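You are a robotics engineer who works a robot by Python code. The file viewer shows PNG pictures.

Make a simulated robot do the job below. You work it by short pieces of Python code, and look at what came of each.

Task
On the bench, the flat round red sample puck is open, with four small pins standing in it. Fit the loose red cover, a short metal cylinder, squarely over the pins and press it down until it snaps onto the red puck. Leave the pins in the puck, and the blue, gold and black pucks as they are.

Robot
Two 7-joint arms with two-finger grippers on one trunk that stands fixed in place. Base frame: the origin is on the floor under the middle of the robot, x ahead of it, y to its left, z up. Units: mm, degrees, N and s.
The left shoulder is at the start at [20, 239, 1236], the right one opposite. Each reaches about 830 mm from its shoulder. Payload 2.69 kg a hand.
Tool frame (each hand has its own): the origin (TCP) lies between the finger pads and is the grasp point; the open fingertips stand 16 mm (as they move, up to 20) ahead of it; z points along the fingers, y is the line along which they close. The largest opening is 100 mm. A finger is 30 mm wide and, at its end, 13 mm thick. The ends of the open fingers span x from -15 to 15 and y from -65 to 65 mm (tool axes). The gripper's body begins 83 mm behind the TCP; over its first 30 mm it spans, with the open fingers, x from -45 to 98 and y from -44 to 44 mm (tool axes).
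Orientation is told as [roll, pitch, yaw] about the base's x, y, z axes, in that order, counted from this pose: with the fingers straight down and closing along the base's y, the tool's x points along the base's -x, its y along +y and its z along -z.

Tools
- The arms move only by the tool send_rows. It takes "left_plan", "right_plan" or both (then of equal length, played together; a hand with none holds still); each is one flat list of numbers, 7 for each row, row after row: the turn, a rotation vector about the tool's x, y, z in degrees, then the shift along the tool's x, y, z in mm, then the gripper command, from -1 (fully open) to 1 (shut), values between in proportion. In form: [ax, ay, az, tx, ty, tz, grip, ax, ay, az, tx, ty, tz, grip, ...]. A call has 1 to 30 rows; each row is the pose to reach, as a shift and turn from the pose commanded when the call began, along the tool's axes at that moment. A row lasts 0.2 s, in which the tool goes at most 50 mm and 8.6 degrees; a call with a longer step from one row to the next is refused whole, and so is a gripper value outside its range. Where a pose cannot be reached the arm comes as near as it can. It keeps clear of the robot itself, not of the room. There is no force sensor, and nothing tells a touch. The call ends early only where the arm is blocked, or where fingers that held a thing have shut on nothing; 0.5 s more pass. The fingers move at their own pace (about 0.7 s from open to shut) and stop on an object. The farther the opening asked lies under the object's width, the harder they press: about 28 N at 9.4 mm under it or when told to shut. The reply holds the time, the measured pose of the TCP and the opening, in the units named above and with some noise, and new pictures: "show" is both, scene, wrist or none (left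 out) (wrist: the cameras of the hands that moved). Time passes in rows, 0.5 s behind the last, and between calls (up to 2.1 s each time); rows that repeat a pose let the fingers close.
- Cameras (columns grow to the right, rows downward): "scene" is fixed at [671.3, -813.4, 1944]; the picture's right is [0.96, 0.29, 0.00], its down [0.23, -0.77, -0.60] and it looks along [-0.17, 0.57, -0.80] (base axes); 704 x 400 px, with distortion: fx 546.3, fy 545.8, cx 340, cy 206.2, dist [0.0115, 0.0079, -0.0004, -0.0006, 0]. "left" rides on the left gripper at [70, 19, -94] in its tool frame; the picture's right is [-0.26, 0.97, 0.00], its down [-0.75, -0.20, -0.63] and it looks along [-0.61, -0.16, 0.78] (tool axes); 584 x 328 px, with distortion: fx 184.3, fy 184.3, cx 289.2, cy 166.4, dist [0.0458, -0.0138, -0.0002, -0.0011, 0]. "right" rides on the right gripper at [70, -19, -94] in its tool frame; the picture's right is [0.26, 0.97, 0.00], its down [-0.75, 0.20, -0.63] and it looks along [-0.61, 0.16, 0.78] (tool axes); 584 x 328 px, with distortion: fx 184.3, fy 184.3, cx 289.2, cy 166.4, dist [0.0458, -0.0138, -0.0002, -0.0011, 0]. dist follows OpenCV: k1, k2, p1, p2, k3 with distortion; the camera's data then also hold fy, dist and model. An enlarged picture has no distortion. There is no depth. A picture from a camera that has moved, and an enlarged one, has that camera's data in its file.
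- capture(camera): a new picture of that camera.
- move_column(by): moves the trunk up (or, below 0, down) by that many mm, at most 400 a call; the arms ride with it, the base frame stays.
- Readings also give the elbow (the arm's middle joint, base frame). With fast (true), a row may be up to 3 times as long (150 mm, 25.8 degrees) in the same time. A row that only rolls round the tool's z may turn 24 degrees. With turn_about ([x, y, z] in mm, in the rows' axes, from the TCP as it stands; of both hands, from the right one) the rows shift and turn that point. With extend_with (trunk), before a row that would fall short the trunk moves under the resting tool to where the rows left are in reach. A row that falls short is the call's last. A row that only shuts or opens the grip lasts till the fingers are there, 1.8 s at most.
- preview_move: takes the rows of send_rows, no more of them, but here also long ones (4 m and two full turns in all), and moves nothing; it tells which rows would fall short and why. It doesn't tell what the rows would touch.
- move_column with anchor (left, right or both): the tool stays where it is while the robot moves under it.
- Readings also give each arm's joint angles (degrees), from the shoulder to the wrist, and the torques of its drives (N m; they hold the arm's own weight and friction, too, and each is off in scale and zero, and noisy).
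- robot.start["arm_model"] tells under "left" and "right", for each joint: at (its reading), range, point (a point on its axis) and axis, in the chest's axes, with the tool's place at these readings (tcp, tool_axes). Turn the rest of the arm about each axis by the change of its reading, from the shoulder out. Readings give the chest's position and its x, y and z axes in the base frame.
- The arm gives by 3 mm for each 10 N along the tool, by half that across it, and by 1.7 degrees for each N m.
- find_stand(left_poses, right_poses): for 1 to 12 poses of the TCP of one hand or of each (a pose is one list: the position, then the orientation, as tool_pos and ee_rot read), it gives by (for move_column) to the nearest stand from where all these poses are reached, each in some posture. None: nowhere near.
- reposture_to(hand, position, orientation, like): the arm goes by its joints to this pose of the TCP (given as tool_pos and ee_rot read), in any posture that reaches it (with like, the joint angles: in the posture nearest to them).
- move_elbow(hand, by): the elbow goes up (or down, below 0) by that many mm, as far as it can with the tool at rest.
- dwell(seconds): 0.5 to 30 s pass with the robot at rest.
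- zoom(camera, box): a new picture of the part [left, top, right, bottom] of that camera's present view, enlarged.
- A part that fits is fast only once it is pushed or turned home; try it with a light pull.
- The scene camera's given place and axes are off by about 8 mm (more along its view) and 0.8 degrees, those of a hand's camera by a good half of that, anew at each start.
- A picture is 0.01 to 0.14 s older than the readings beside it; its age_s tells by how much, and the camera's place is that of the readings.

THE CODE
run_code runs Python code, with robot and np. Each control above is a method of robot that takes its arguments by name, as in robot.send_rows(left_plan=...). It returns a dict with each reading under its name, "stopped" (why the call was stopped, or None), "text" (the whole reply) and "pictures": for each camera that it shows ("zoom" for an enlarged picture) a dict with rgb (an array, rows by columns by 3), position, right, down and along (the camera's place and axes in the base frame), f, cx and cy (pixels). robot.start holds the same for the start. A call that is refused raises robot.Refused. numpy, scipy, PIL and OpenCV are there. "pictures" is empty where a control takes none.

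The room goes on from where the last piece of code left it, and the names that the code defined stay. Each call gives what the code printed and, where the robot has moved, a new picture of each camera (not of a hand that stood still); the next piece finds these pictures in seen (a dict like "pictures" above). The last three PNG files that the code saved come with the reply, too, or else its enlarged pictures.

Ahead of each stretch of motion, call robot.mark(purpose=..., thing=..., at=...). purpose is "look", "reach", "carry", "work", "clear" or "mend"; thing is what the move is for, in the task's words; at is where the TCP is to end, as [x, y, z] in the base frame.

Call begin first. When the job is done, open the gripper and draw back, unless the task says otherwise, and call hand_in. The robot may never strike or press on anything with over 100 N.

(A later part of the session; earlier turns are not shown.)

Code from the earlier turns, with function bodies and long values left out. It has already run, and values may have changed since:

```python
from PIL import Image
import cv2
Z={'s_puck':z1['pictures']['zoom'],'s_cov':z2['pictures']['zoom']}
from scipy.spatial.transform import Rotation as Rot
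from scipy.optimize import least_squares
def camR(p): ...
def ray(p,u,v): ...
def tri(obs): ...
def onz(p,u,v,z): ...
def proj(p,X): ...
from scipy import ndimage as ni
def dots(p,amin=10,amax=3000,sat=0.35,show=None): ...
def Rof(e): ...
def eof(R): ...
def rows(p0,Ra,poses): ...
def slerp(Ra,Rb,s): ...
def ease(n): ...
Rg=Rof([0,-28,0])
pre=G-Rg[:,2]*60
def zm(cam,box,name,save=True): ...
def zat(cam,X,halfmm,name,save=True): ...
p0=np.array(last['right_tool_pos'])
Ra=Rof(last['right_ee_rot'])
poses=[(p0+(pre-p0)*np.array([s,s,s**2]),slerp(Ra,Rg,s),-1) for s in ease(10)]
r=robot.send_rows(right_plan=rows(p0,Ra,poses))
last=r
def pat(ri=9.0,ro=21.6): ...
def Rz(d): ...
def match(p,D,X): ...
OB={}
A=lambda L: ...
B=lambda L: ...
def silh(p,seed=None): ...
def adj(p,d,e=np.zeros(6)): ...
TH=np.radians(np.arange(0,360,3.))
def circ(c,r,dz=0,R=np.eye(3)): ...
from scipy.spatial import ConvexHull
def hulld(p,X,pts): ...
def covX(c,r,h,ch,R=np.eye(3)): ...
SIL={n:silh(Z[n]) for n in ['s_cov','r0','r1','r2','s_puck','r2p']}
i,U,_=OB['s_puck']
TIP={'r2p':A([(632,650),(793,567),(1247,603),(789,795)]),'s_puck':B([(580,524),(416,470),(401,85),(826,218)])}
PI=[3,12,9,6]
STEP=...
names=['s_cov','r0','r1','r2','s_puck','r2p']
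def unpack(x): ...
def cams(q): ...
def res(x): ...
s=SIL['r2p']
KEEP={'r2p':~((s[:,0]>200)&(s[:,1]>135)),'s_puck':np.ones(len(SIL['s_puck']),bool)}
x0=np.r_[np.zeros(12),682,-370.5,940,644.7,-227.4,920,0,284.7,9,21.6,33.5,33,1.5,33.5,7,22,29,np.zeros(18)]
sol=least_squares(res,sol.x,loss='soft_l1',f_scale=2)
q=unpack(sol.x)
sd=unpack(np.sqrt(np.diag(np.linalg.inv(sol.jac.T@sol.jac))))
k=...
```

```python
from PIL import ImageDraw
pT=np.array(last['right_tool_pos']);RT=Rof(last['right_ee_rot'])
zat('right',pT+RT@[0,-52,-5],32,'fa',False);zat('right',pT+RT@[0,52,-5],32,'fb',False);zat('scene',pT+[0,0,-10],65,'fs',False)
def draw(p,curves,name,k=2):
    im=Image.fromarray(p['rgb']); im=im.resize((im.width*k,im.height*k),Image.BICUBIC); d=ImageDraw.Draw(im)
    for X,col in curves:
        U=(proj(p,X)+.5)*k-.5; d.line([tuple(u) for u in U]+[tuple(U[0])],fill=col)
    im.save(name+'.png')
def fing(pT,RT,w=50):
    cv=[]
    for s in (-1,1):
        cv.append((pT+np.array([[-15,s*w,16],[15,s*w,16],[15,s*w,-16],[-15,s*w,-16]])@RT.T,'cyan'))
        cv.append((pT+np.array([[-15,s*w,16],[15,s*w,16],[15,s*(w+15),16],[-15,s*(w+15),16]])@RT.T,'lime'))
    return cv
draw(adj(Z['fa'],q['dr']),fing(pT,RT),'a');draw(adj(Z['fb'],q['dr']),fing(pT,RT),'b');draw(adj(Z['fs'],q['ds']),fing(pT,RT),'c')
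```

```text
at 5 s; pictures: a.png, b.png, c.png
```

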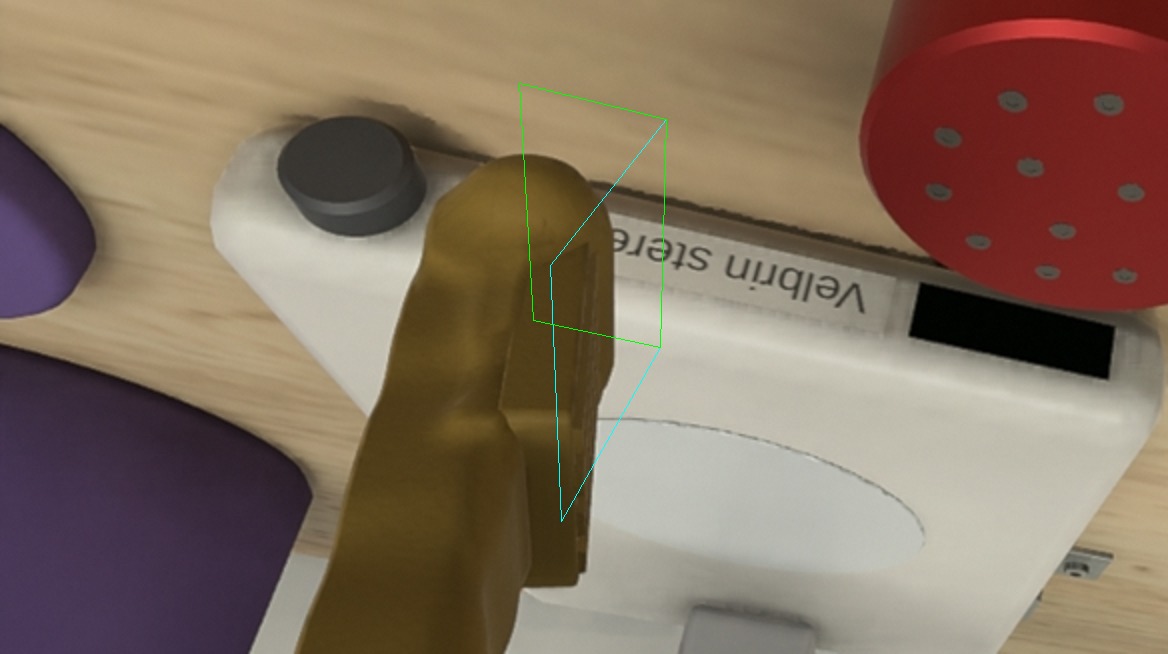

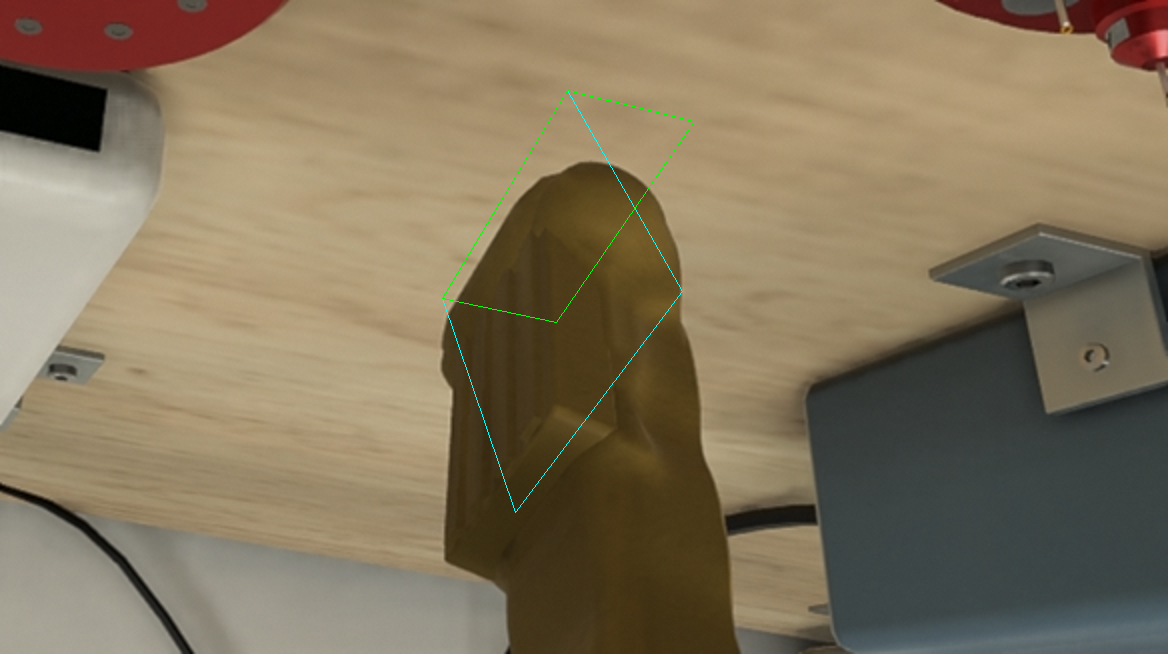

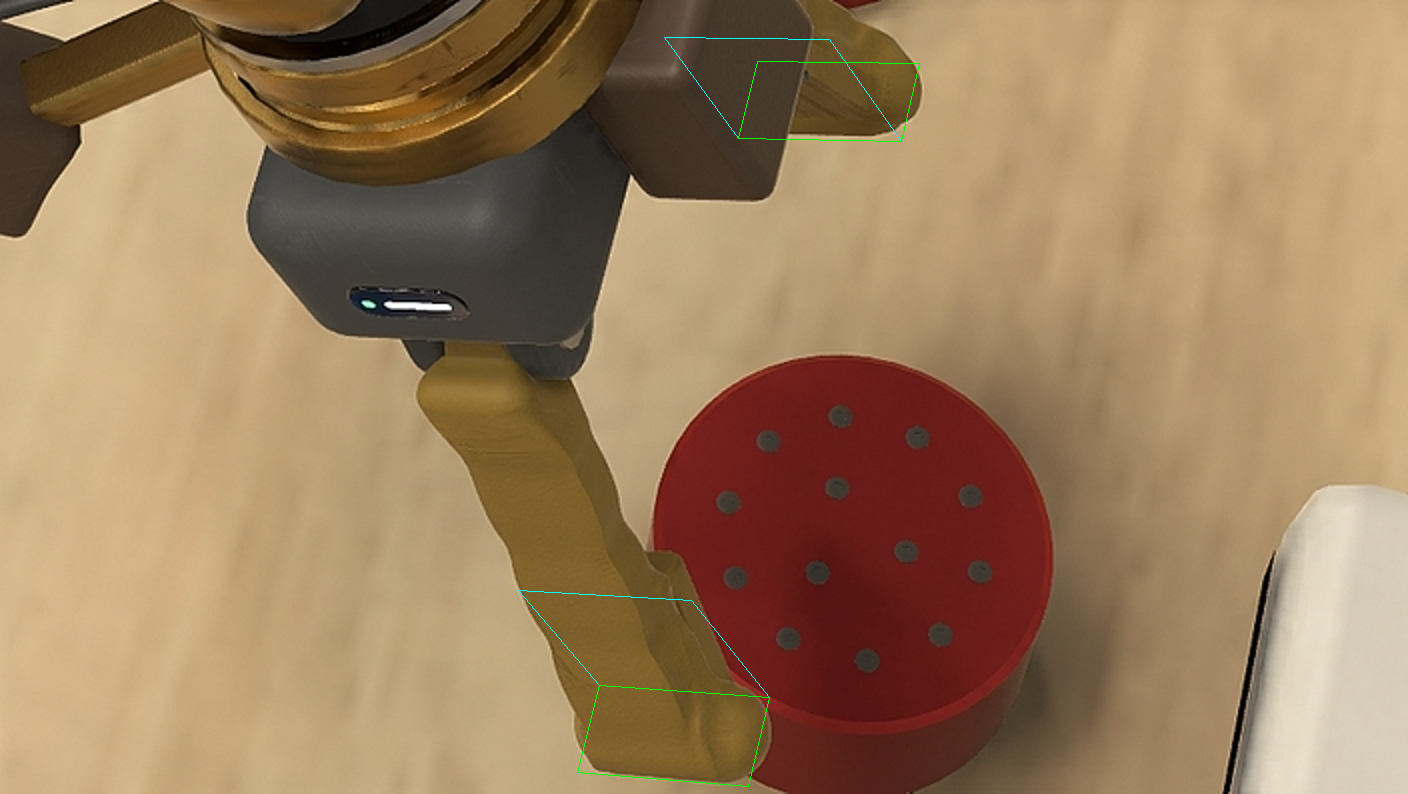

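```python
H=lambda L:(np.array(L,float)+.5)/2-.5
ua=H([(573,412),(587,243),(578,584)]);ub=H([(555,405),(540,232),(446,558)])
def rs(x):
    dr=np.r_[x[5:8],q['dr'][3:]]
    P=np.array([[x[0],x[1],x[2]],[x[0],x[3],x[4]],[-x[0],x[1],x[2]]])
    return np.r_[(proj(adj(Z['fb'],dr),pT+P@RT.T)-ub).ravel(),(proj(adj(Z['fa'],dr),pT+(P*[1,-1,1])@RT.T)-ua).ravel(),(x[5:8]-q['dr'][:3])/[2.8,2.3,1.3]]
s2=least_squares(rs,[12,40,-20,50,10,0,0,0]);print(s2.x,s2.fun)
print('pad angle',np.degrees(np.arctan2(s2.x[3]-s2.x[1],s2.x[4]-s2.x[2])))
print('shift in base',camR(Z['fa']).T@(s2.x[5:8]-q['dr'][:3]))
zat('left',pT+[0,0,10],90,'l2');
```

```text
[  9.99  41.   -27.12  48.11  -2.37   4.35   0.67  -2.59] [-0.65  0.72  2.16 -0.65 -1.26  0.07 -0.87 -0.08  1.62  0.74 -0.47 -0.89
  1.28  0.05  0.02]
pad angle 16.02199505153198
shift in base [-0.75  3.5  -0.35]
at 5 s; pictures: l2.png
```

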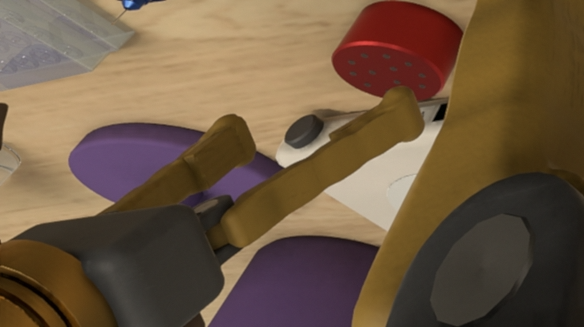

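```python
DR=np.r_[s2.x[5:8],q['dr'][3:]]
cmdp,cmdR=pre.copy(),Rg.copy()
def go(poses,**kw):
    global cmdp,cmdR,last
    r=robot.send_rows(right_plan=rows(cmdp,cmdR,poses),**kw); last=r
    cmdp,cmdR=np.array(poses[-1][0],float),poses[-1][1]
    print(r['stopped'],{k:r[k] for k in ['time_s','right_tool_pos','right_ee_rot','right_gripper_width','right_joint angles','right_joint torques']})
    return r
G=np.array([681.5,-368.2,931.5])
robot.mark(purpose='reach',thing='red cover',at=list(G))
go([(pre+(G-pre)*s,Rg,-1+0.25*s) for s in ease(6)]+[(G,Rg,1)])
zat('right',[681,-368,922],48,'r3');zat('scene',[681,-368,930],55,'s3');zat('right',[645,-224,920],45,'r3p');
```

```text
None {'time_s': 8.0, 'right_tool_pos': [681.0, -369.0, 931.4], 'right_ee_rot': [0.1, -27.9, 0.0], 'right_gripper_width': 66.8, 'right_joint angles': [119.6, 16.5, 1.8, 62.7, -4.1, -28.1, -12.9], 'right_joint torques': [18.34, -2.67, 1.72, -5.16, 0.13, 0.34, 0.03]}
at 8 s; pictures: scene, right, r3.png, s3.png, r3p.png
```

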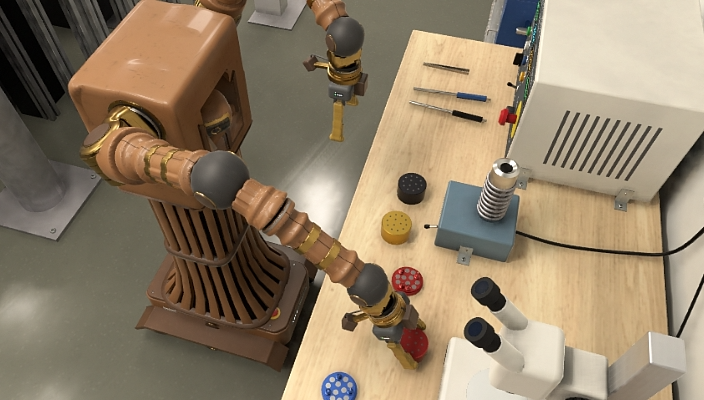

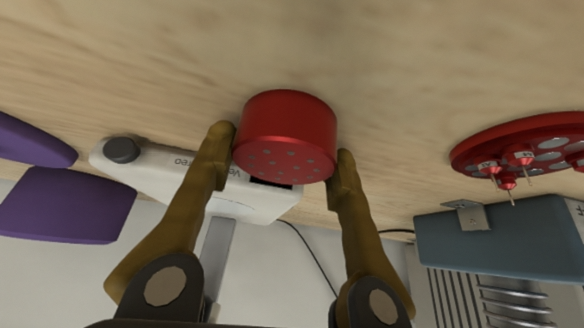

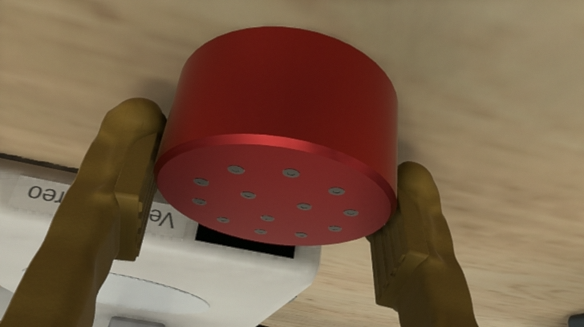

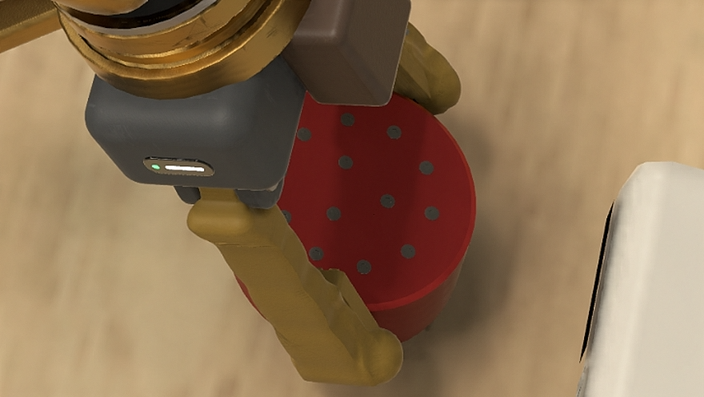

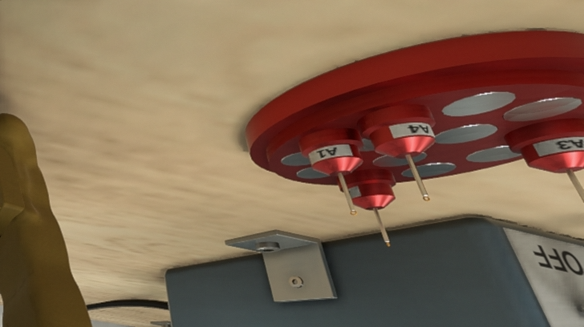

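```python
P13=pat(q['ri'],q['ro'])
def fitcov(p,c0,yaw0,amin=20,use_sil=True,r=None,h=None):
    r=r or q['r'];h=h or q['h']
    D=dots(p,amin,400); i,U,_=match(p,D,P13@Rz(yaw0).T+c0); S_=silh(p)
    def f(x,keep=None):
        R=Rot.from_euler('xyz',x[3:],degrees=True).as_matrix()
        o=((proj(p,P13@R.T+x[:3])[i]-U)/.3).ravel()
        if keep is not None: o=np.r_[o,hulld(p,covX(x[:3],r,h,q['ch'],R),S_[keep])/.7]
        return o
    s=least_squares(f,np.r_[c0,0,0,yaw0],loss='soft_l1')
    if use_sil:
        for th in (6,2.5,1.5):
            keep=np.abs(f(s.x,np.ones(len(S_),bool))[2*len(i):]*.7)<th
            s=least_squares(f,s.x,args=(keep,),loss='soft_l1')
        print('n',len(i),keep.sum(),len(S_),'rms',np.sqrt(np.mean(s.fun**2)).round(2))
    return s.x
def intool(x):
    pT=np.array(last['right_tool_pos']);RT=Rof(last['right_ee_rot']); return RT.T@(x[:3]-pT)
x3=fitcov(adj(Z['r3'],DR),np.array([681,-368.5,936.2]),0);print(x3,intool(x3))
print(fitcov(adj(Z['r2'],DR),np.array([681,-368.5,936.2]),0))
Rp=Rof([0,-28,-3.6])
Hv=np.array([644.3,-224.5,977.])
robot.mark(purpose='carry',thing='red cover',at=[644.3,-224.5,942])
def bez(Ps,s):
    Ps=[np.array(p,float) for p in Ps]
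    while len(Ps)>1: Ps=[a+(b-a)*s for a,b in zip(Ps,Ps[1:])]
    return Ps[0]
ctrl=[G,G+[0,0,65],[665,-310,990],Hv]
poses=[(bez(ctrl,s),slerp(Rg,Rp,s*s),1) for s in ease(11)]
print(np.array([p for p,_,_ in poses]))
go(poses)
zat('right',[644,-224,968],48,'r4');zat('right',[644,-224,915],42,'r4p');zat('scene',[644,-224,945],60,'s4');
```

```text
n 13 175 180 rms 0.7
[ 678.59 -367.79  936.5    -0.34    0.24    0.21] [-0.26  1.22 -5.63]
n 13 145 190 rms 0.68
[ 681.2  -367.63  936.43   -0.16    0.03    0.21]
[[ 681.47 -368.11  935.93]
 [ 681.13 -366.89  946.91]
 [ 679.92 -362.57  960.35]
 [ 677.36 -353.27  972.49]
 [ 673.25 -338.11  980.95]
 [ 667.78 -317.53  984.97]
 [ 661.49 -293.35  985.2 ]
 [ 655.14 -268.41  983.07]
 [ 649.61 -246.21  980.21]
 [ 645.74 -230.43  977.9 ]
 [ 644.3  -224.5   977.  ]]
None {'time_s': 10.7, 'right_tool_pos': [644.6, -225.6, 976.8], 'right_ee_rot': [-0.1, -27.9, -3.3], 'right_gripper_width': 66.8, 'right_joint angles': [132.5, -3.7, -1.0, 81.0, 0.4, -22.7, 6.0], 'right_joint torques': [16.59, 0.98, 0.16, -4.88, 0.05, 0.4, -0.06]}
at 11 s; pictures: scene, right, r4.png, r4p.png, s4.png
```

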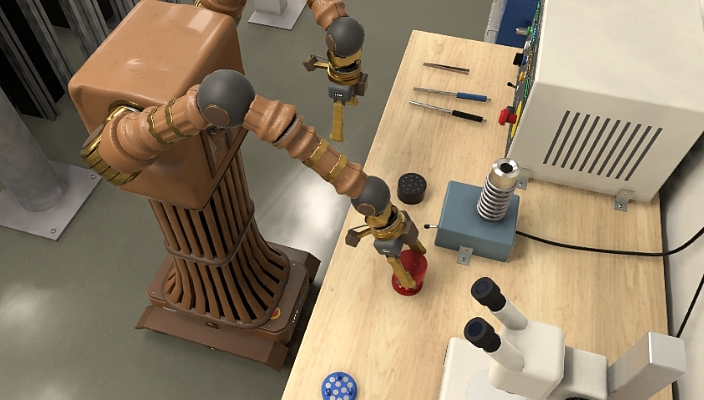

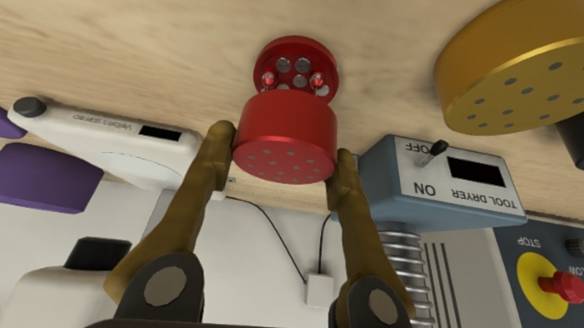

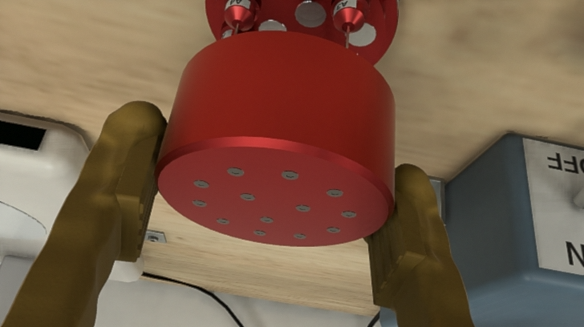

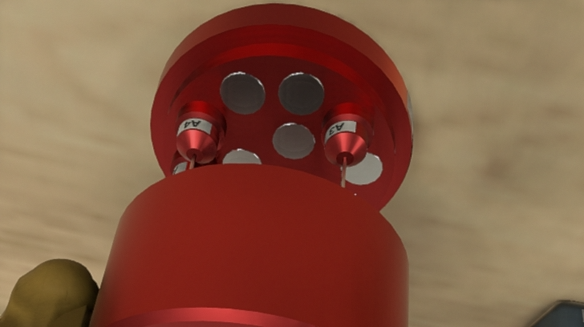

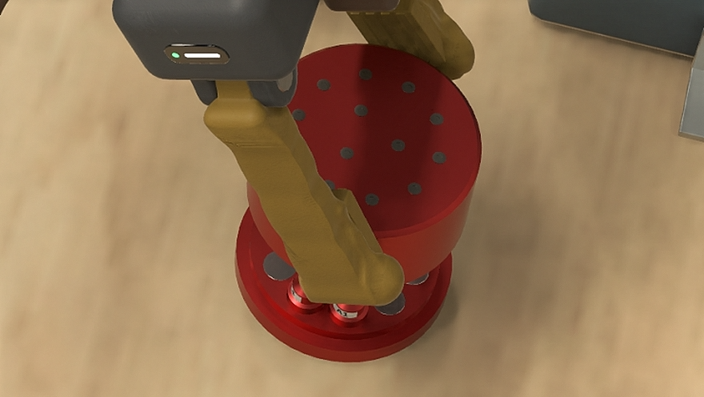

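```python
for n in ['r2','r2p','r4','r4p']: print(n,Z[n]['position'],np.round(Z[n]['along'],4).tolist())
x4=fitcov(adj(Z['r4'],DR),np.array([642,-224,982.]),-3.3);print(x4,intool(x4))
DS=q['ds'].copy(); DS[:3]+=camR(Z['s4'])@np.array([-.75,3.5,-.35])
PK=q['pk']+[-.75,3.5,-.35]
Xp=P13@Rz(q['yp']).T+PK
Rc=Rot.from_euler('xyz',x4[3:],degrees=True).as_matrix(); Xc=P13@Rc.T+x4[:3]
D=dots(Z['r4p'],900,2500);print(D);OB['r4p']=match(adj(Z['r4p'],DR),D[D[:,1]<150],Xp);print(OB['r4p'])
OB['r4']=match(adj(Z['r4'],DR),dots(Z['r4'],20,400),Xc)
D=dots(Z['s4'],70,200);OB['s4']=match(adj(Z['s4'],DS),D,Xc);print(OB['s4'])
def both(x,PK):
    Rc=Rot.from_euler('xyz',x[3:],degrees=True).as_matrix()
    return [(circ(x[:3],q['r'],-q['h'],Rc),'cyan'),(circ(x[:3],q['r'],-q['ch'],Rc),'cyan'),(circ(PK,q['rs']),'yellow'),(circ(PK,q['rp'],-4),'lime'),(circ(PK,q['rp'],-11),'lime')]
draw(adj(Z['r4p'],DR),both(x4,PK),'a');draw(adj(Z['s4'],DS),both(x4,PK),'b')
```

```text
r2 [ 549.3 -388.5 1038.4] [0.9017, 0.1613, -0.4012]
r2p [ 549.3 -388.5 1038.4] [0.9017, 0.1613, -0.4012]
r4 [ 537.3 -236.5 1028.7] [0.9099, 0.1087, -0.4003]
r4p [ 537.3 -236.5 1028.7] [0.9099, 0.1087, -0.4003]
n 13 128 238 rms 0.66
[ 642.97 -223.62  982.55   -0.41    0.25   -3.32] [-1.16  1.87 -5.9 ]
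[[ 242.32   92.32 1486.  ]
 [ 300.82   92.86 1550.  ]
 [ 292.95  140.49 1205.  ]
 [ 362.77  170.55  931.  ]]
(array([11, 10,  2]), array([[242.32,  92.32],
       [300.82,  92.86],
       [292.95, 140.49]]), array([ 2.05, -2.19]))
(array([ 6,  7,  5,  1,  4,  0,  2,  3, 12, 11]), array([[365.3 ,  73.71],
       [323.08,  84.23],
       [408.04,  86.89],
       [360.56, 110.01],
       [436.03, 118.47],
       [397.77, 144.9 ],
       [346.27, 152.74],
       [438.67, 157.03],
       [414.15, 188.12],
       [371.53, 199.14]]), array([3.76, 3.4 ]))
at 11 s; pictures: a.png, b.png
```

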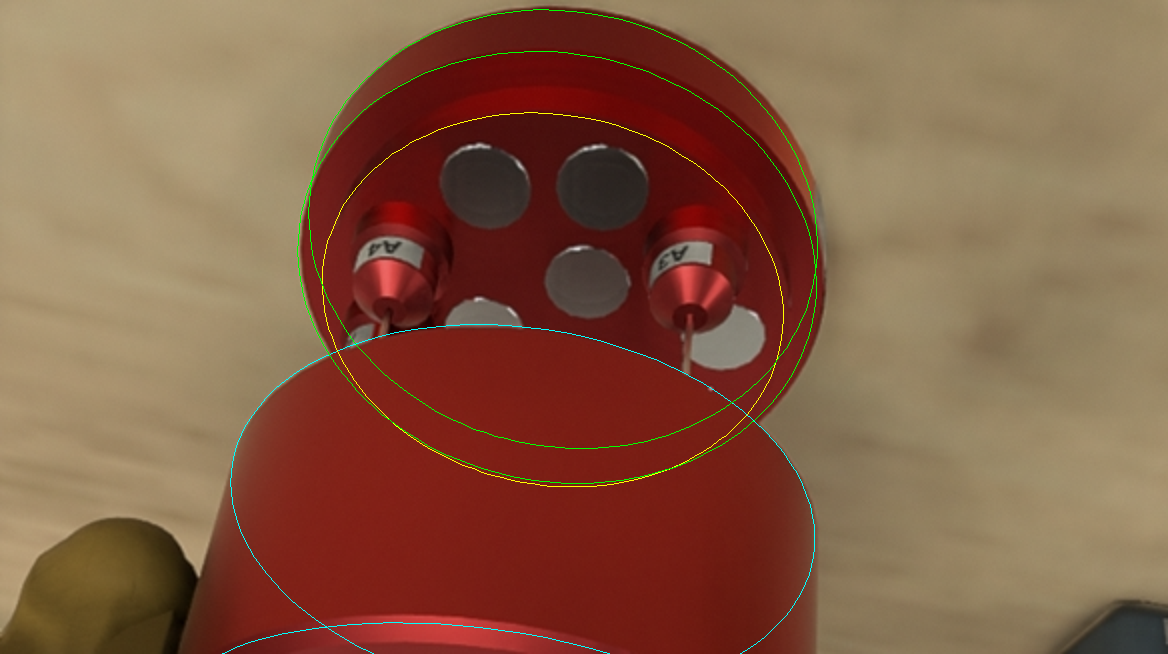

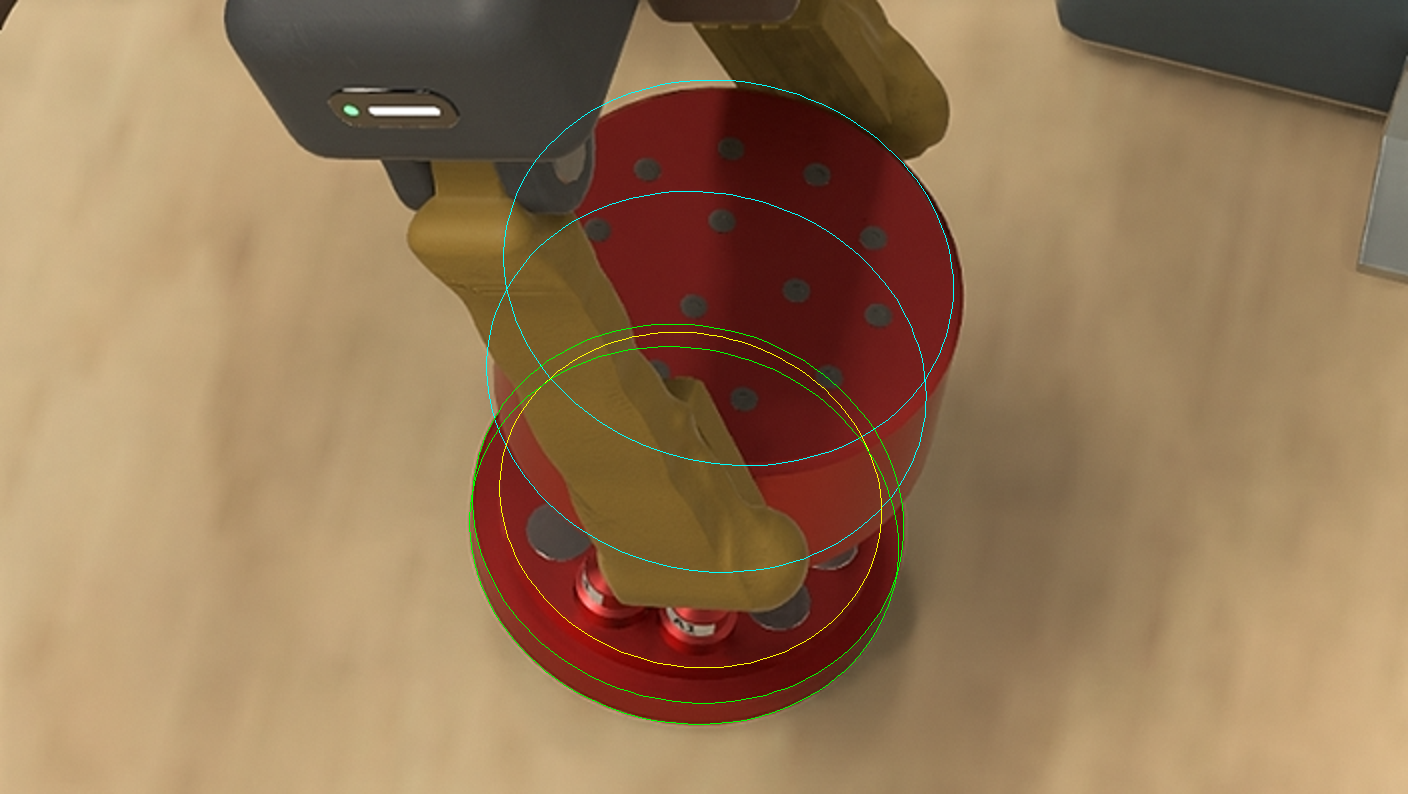

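```python
def joint(x0,cdots,pdots,csil,psil):
    SS={n:silh(Z[n]) for n in set(csil+psil)}
    PX=np.r_[circ(PK,q['rp'],-3.97),circ(PK,q['rp'],-11.02)]
    def cam(n,x): return adj(Z[n],DS) if n[0]=='s' else adj(Z[n],DR,x[6:12])
    def sil(x):
        R=Rot.from_euler('xyz',x[3:6],degrees=True).as_matrix()
        return [hulld(cam(n,x),covX(x[:3],q['r'],q['h'],q['ch'],R),SS[n]) for n in csil]+[hulld(cam(n,x),PX+[x[12],x[13],0],SS[n]) for n in psil]
    def f(x,keep=None):
        R=Rot.from_euler('xyz',x[3:6],degrees=True).as_matrix();o=[]
        for n in cdots: o.append(((proj(cam(n,x),P13@R.T+x[:3])[OB[n][0]]-OB[n][1])/.3).ravel())
        for n in pdots: o.append(((proj(cam(n,x),Xp+[x[12],x[13],.1])[OB[n][0]]-OB[n][1])/.4).ravel())
        if keep is not None: o+=[d[k]/1.0 for d,k in zip(sil(x),keep)]
        o.append(x[6:12]/[1.5,1.5,1.5,.2,.2,.2]);o.append(x[12:14]/(3 if keep is not None else .1))
        return np.concatenate(o)
    s=least_squares(f,np.r_[x0,np.zeros(8)],loss='soft_l1')
    for th in (6,3,1.5):
        keep=[np.abs(d)<th for d in sil(s.x)]
        s=least_squares(f,s.x,args=(keep,),loss='soft_l1')
    x=s.x;R=Rot.from_euler('xyz',x[3:6],degrees=True).as_matrix()
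    bot=x[:3]-R[:,2]*q['h']; off=bot-(PK+[x[12],x[13],-3.97])
    print('kept',[int(k.sum()) for k in keep],'rms',np.sqrt(np.mean(s.fun**2)).round(2));print('cover',x[:6],'cam',x[6:12],'puck shift',x[12:]);print('rim centre minus seat',off)
    return x,off
xj,off=joint(x4,['r4','s4'],['r4p'],['r4','r4p','s4'],['r4p','s4'])
joint(x4,['r4'],['r4p'],['r4','r4p'],['r4p','s4']);
```

```text
kept [128, 61, 74, 112, 84] rms 0.58
cover [ 644.31 -223.97  981.83   -0.51    0.45   -3.31] cam [-0.48  0.48  1.38 -0.34 -0.01 -0.01] puck shift [-0.04  0.06]
rim centre minus seat [ 0.15 -0.1  38.64]
kept [128, 60, 112, 84] rms 0.58
cover [ 643.96 -223.93  981.94   -0.56    0.29   -3.45] cam [-0.15  0.06  1.07 -0.15  0.12  0.02] puck shift [-0.07  0.06]
rim centre minus seat [-0.08 -0.1  38.74]
at 11 s; pictures: none, as the robot has not moved
```

```python
T1=Hv+[0,-0.2,-32]
robot.mark(purpose='carry',thing='red cover',at=list(T1))
a=cmdp.copy()
go([(a+(T1-a)*s,Rp,1) for s in ease(6)])
zat('right',[644,-224,930],52,'r5');zat('scene',[644,-224,930],55,'s5')
x5=fitcov(adj(Z['r5'],DR),np.array([643,-224,950.]),-3.3);print(x5,intool(x5))
Rc=Rot.from_euler('xyz',x5[3:],degrees=True).as_matrix(); Xc=P13@Rc.T+x5[:3]
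OB['r5']=match(adj(Z['r5'],DR),dots(Z['r5'],20,400),Xc);OB['s5']=match(adj(Z['s5'],DS),dots(Z['s5'],80,200),Xc)
xj,off=joint(x5,['r5','s5'],[],['r5','s5'],['r5','s5'])
```

```text
None {'time_s': 12.3, 'right_tool_pos': [645.2, -223.9, 945.7], 'right_ee_rot': [-0.1, -27.9, -3.3], 'right_gripper_width': 66.8, 'right_joint angles': [129.0, -3.9, -1.1, 81.2, 0.4, -19.0, 6.2], 'right_joint torques': [16.67, 1.09, -0.17, -4.94, 0.0, 0.48, -0.06]}
n 13 109 186 rms 0.75
[ 643.61 -223.15  949.98   -0.24    0.23   -3.2 ] [-0.56  0.65 -4.55]
kept [108, 86, 66, 77] rms 0.54
cover [ 644.21 -223.42  950.15   -0.19    0.23   -3.22] cam [-0.33  0.52  0.25 -0.1   0.03 -0.02] puck shift [ 0.17 -0.11]
rim centre minus seat [-0.01  0.79  6.95]
at 12 s; pictures: scene, right, r5.png, s5.png
```

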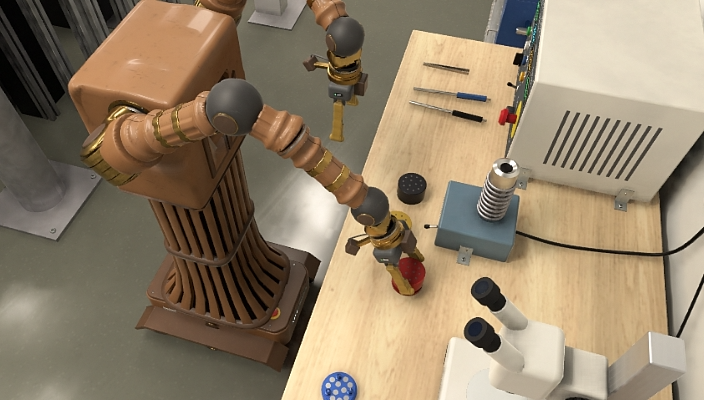

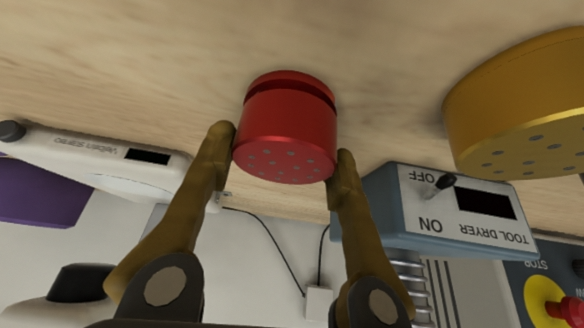

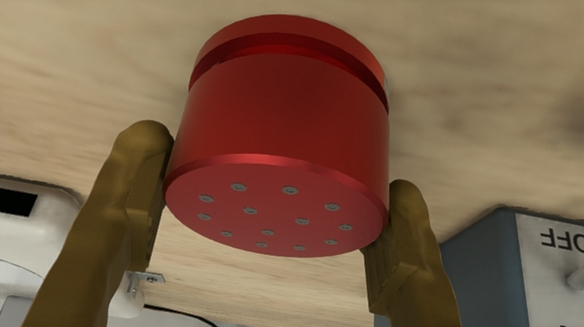

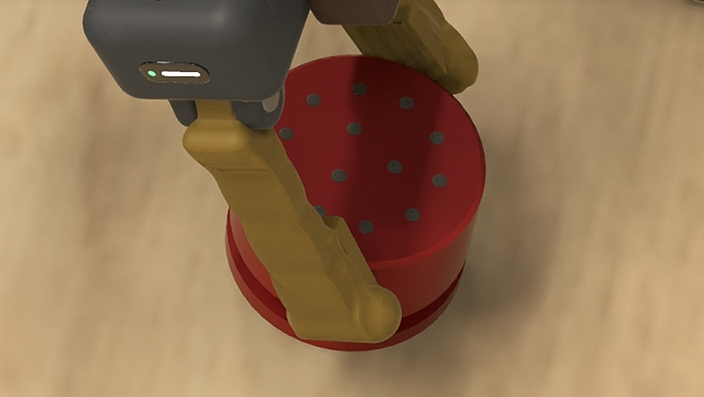

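```python
tq0=np.array(last['right_joint torques'])
a=cmdp+[0,-0.8,0]
seat=a+[0,0,-7]
def press(d): return seat+[0.2*d,0,-d]
robot.mark(purpose='work',thing='red cover',at=list(seat))
go([(p,Rp,1) for p in [a+[0,0,-1],a+[0,0,-3],a+[0,0,-5],seat,press(2.5),press(5),press(7),press(8)]])
print('dtq',np.array(last['right_joint torques'])-tq0)
def look(k,z):
    rn,sn=f'r{k}',f's{k}'
    zat('right',[644,-224,z-18],48,rn);zat('scene',[644,-224,z-18],55,sn)
    x=fitcov(adj(Z[rn],DR),np.array([643,-224,z]),-3.3);print(x,intool(x))
    Rc=Rot.from_euler('xyz',x[3:],degrees=True).as_matrix(); Xc=P13@Rc.T+x[:3]
    OB[rn]=match(adj(Z[rn],DR),dots(Z[rn],20,400),Xc);OB[sn]=match(adj(Z[sn],DS),dots(Z[sn],80,200),Xc)
    return joint(x,[rn,sn],[],[rn,sn],[rn,sn])
xj,off=look(6,943.5)
```

```text
None {'time_s': 14.5, 'right_tool_pos': [644.4, -225.4, 939.4], 'right_ee_rot': [-0.2, -28.7, -3.4], 'right_gripper_width': 66.8, 'right_joint angles': [128.0, -3.9, -1.3, 81.1, 0.4, -17.4, 6.2], 'right_joint torques': [8.97, 0.78, 0.61, -1.18, 0.12, -0.42, -0.06]}
dtq [-7.7  -0.31  0.78  3.76  0.12 -0.9   0.  ]
n 13 115 194 rms 0.87
[ 644.   -224.36  944.54    0.09    2.71   -3.  ] [-2.06  1.   -4.73]
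kept [113, 81, 66, 16] rms 0.56
cover [ 645.61 -224.38  944.09    0.31    2.45   -3.03] cam [-0.19 -0.15  1.37  0.15  0.02 -0.11] puck shift [0.4  0.11]
rim centre minus seat [-0.11 -0.03  0.92]
at 15 s; pictures: scene, right, r6.png, s6.png
```

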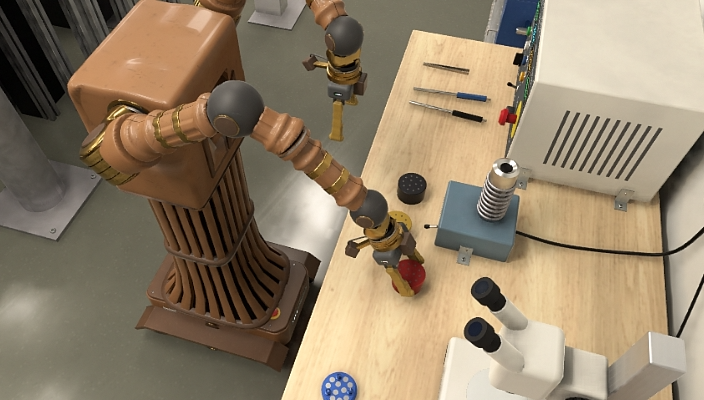

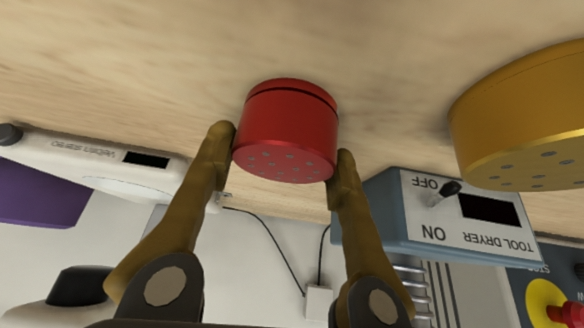

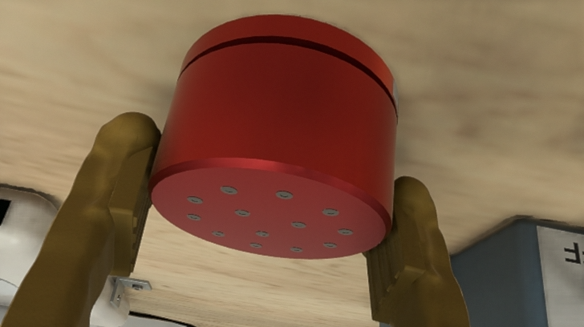

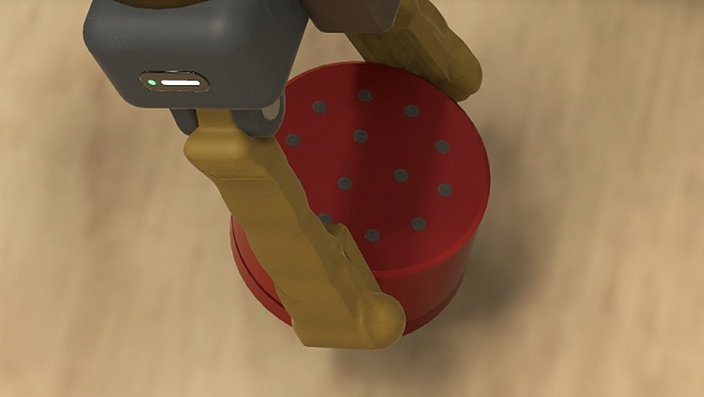

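```python
a=cmdp.copy(); b=seat+[0.8,0,-17]
go([(a+(b-a)*s,Rp,1) for s in ease(5)])
def force():
    d=np.array(last['right_joint torques'])-tq0
    return np.linalg.lstsq(np.array([[.197,.624],[.38,.364],[.181,.096]]),np.array([-d[0],d[3],-d[5]]),rcond=None)[0]
print('Fx,Fz',force())
xj,off=look(7,943.5)
```

```text
None {'time_s': 15.8, 'right_tool_pos': [645.4, -225.1, 938.6], 'right_ee_rot': [-0.2, -28.9, -3.3], 'right_gripper_width': 66.8, 'right_joint angles': [127.6, -3.9, -1.4, 81.0, 0.4, -17.0, 6.2], 'right_joint torques': [0.51, 0.54, 1.04, 3.44, 0.14, -1.59, -0.01]}
Fx,Fz [-3.61 27.  ]
n 13 114 188 rms 0.85
[ 643.36 -224.06  943.96    0.11    0.51   -2.97] [-0.75  0.9  -5.71]
kept [112, 75, 69, 18] rms 0.57
cover [ 644.86 -224.36  943.21    0.16    0.4    -2.96] cam [-0.48 -0.25  1.49  0.02 -0.01 -0.03] puck shift [0.87 0.01]
rim centre minus seat [-0.16 -0.06  0.01]
at 16 s; pictures: scene, r7.png, s7.png
```

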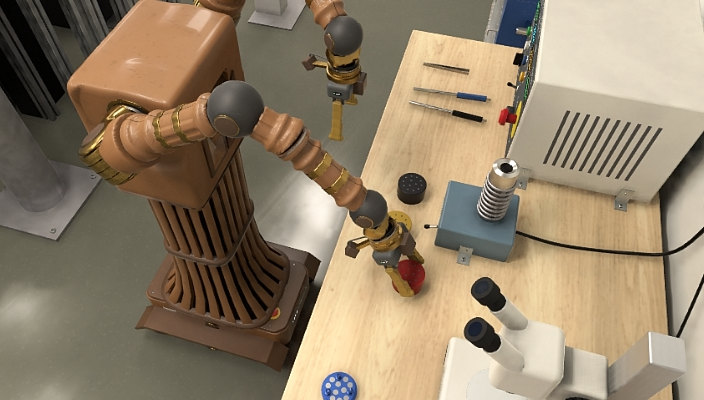

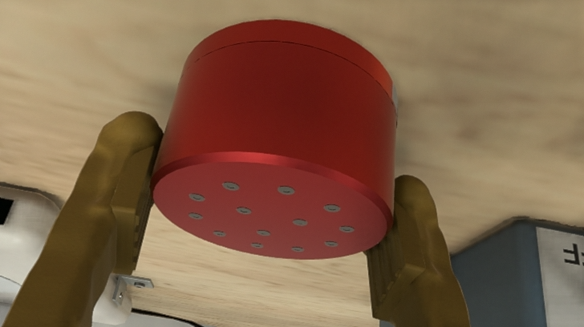

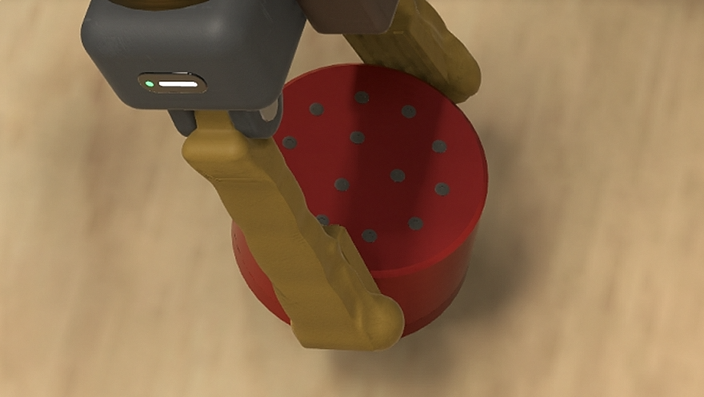

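```python
a=cmdp.copy(); b=seat+[0.5,0,7]
robot.mark(purpose='work',thing='red cover',at=list(b))
go([(a+(b-a)*s,Rp,1) for s in ease(6)])
print('Fx,Fz',force())
zat('right',[644,-224,925],52,'r8');zat('scene',[644,-224,925],55,'s8')
p=adj(Z['r8'],DR)
x=fitcov(p,np.array([643,-224,949.]),-3.3,h=q['h']+7.05);print(x,intool(x))
```

```text
None {'time_s': 17.5, 'right_tool_pos': [644.4, -225.3, 947.5], 'right_ee_rot': [-0.1, -27.8, -3.4], 'right_gripper_width': 66.8, 'right_joint angles': [128.9, -3.7, -1.1, 81.1, 0.4, -19.1, 6.1], 'right_joint torques': [18.07, -0.1, -0.09, -4.64, 0.07, 0.51, 0.03]}
Fx,Fz [ 3.37 -3.21]
n 13 168 180 rms 0.74
[ 643.44 -224.66  952.47    0.05    1.21   -3.  ] [-1.43  0.57 -4.87]
at 18 s; pictures: scene, right, r8.png, s8.png
```

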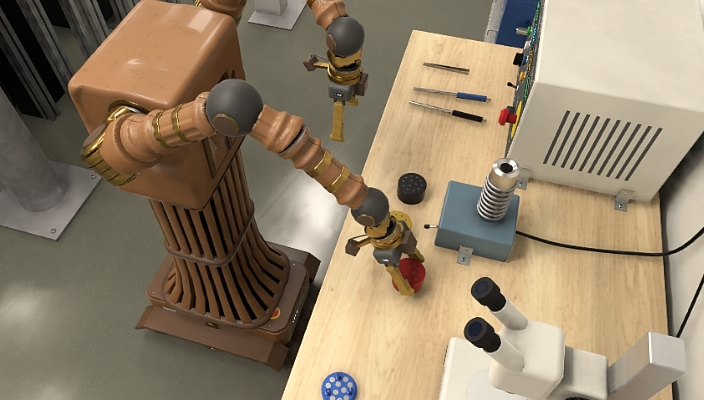

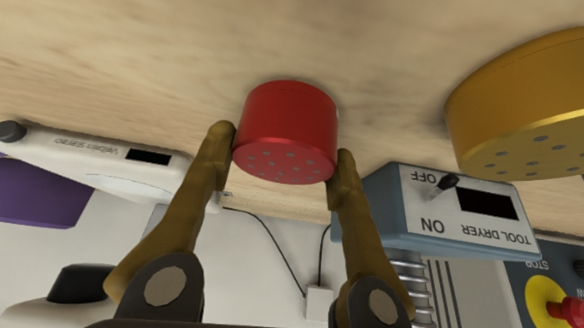

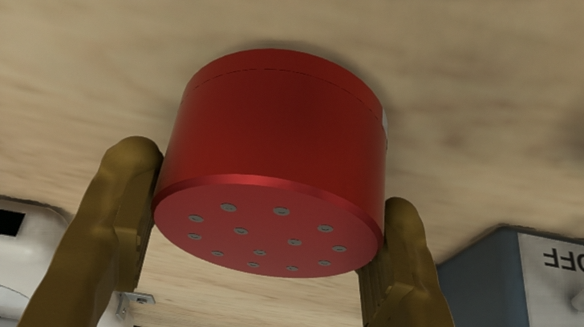

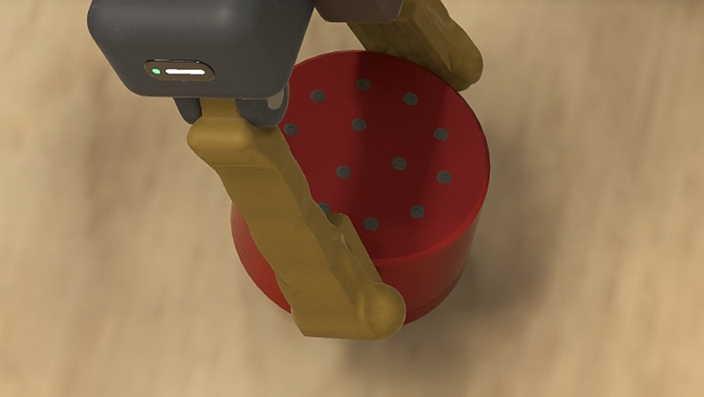

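```python
a=cmdp.copy(); b=a+[-0.5,0,-10.5]
robot.mark(purpose='carry',thing='red puck',at=list(b))
go([(a+(b-a)*s,Rp,1) for s in ease(4)])
e=b+[-60,0,125]
robot.mark(purpose='clear',thing='red cover',at=list(e))
go([(b,Rp,-1)]+[(b+(e-b)*s,Rp,-1) for s in ease(6)])
zat('right',[644,-224,923],45,'r9');zat('scene',[644,-224,923],50,'s9');zm('scene',[290,150,560,400],'s9w')
print(fitcov(adj(Z['r9'],DR),np.array([644,-224,943.]),-3.3,h=q['h']+7.05))
```

```text
None {'time_s': 18.6, 'right_tool_pos': [643.3, -225.7, 939.3], 'right_ee_rot': [-0.2, -28.4, -3.2], 'right_gripper_width': 66.8, 'right_joint angles': [128.2, -3.9, -1.3, 81.5, 0.4, -17.4, 6.2], 'right_joint torques': [14.74, -0.34, 0.25, -3.3, 0.11, -0.05, 0.01]}
None {'time_s': 20.9, 'right_tool_pos': [583.3, -224.6, 1061.0], 'right_ee_rot': [0.4, -28.2, -3.6], 'right_gripper_width': 99.7, 'right_joint angles': [150.0, -3.2, 0.1, 95.6, 0.5, -25.2, 5.5], 'right_joint torques': [13.4, 1.0, 0.01, -5.19, 0.01, 0.32, -0.07]}
n 13 152 207 rms 0.51
[ 643.35 -224.31  944.32   -0.07    0.38   -2.94]
at 21 s; pictures: scene, right, r9.png, s9.png, s9w.png
```

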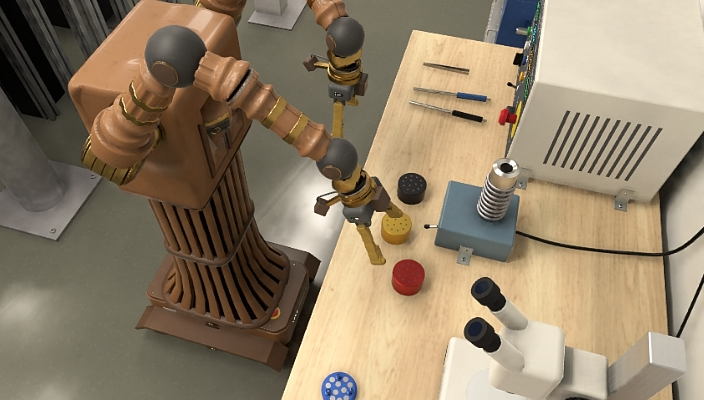

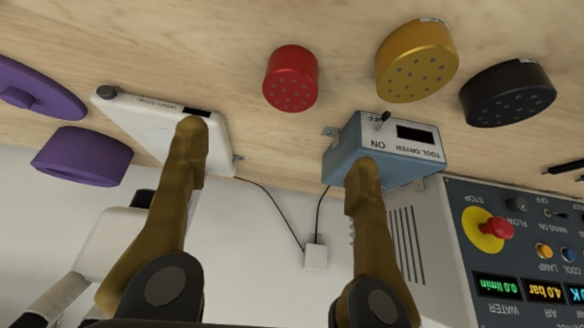

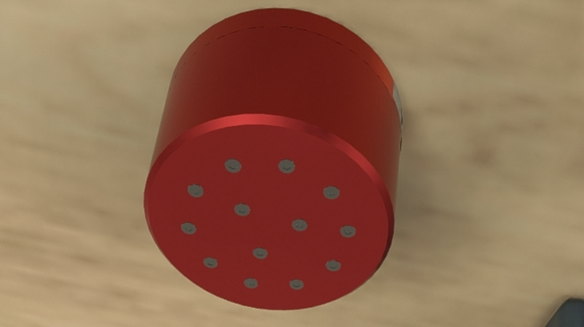

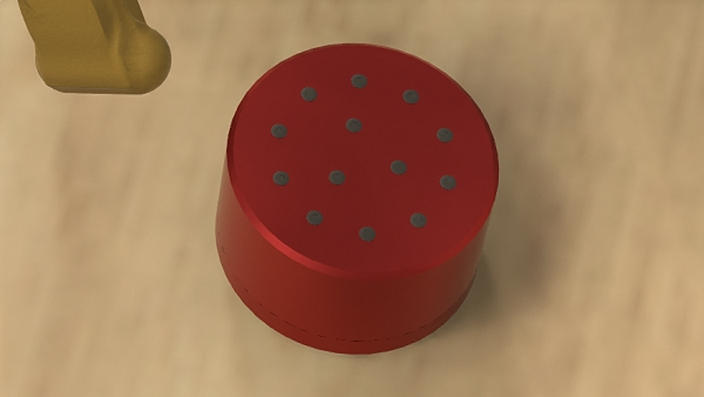

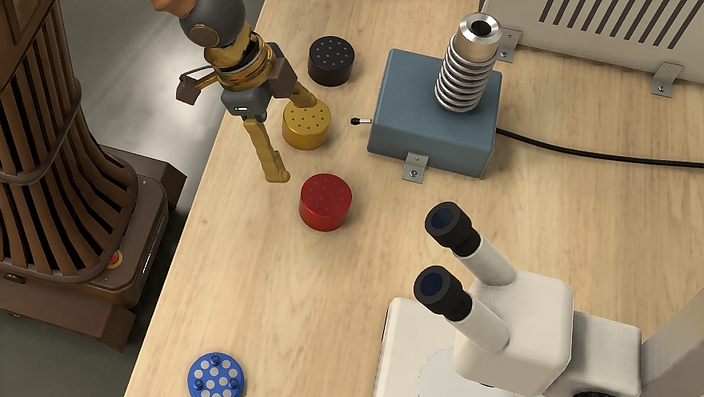

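Request:
hand_in()

```text
Handed in.
```

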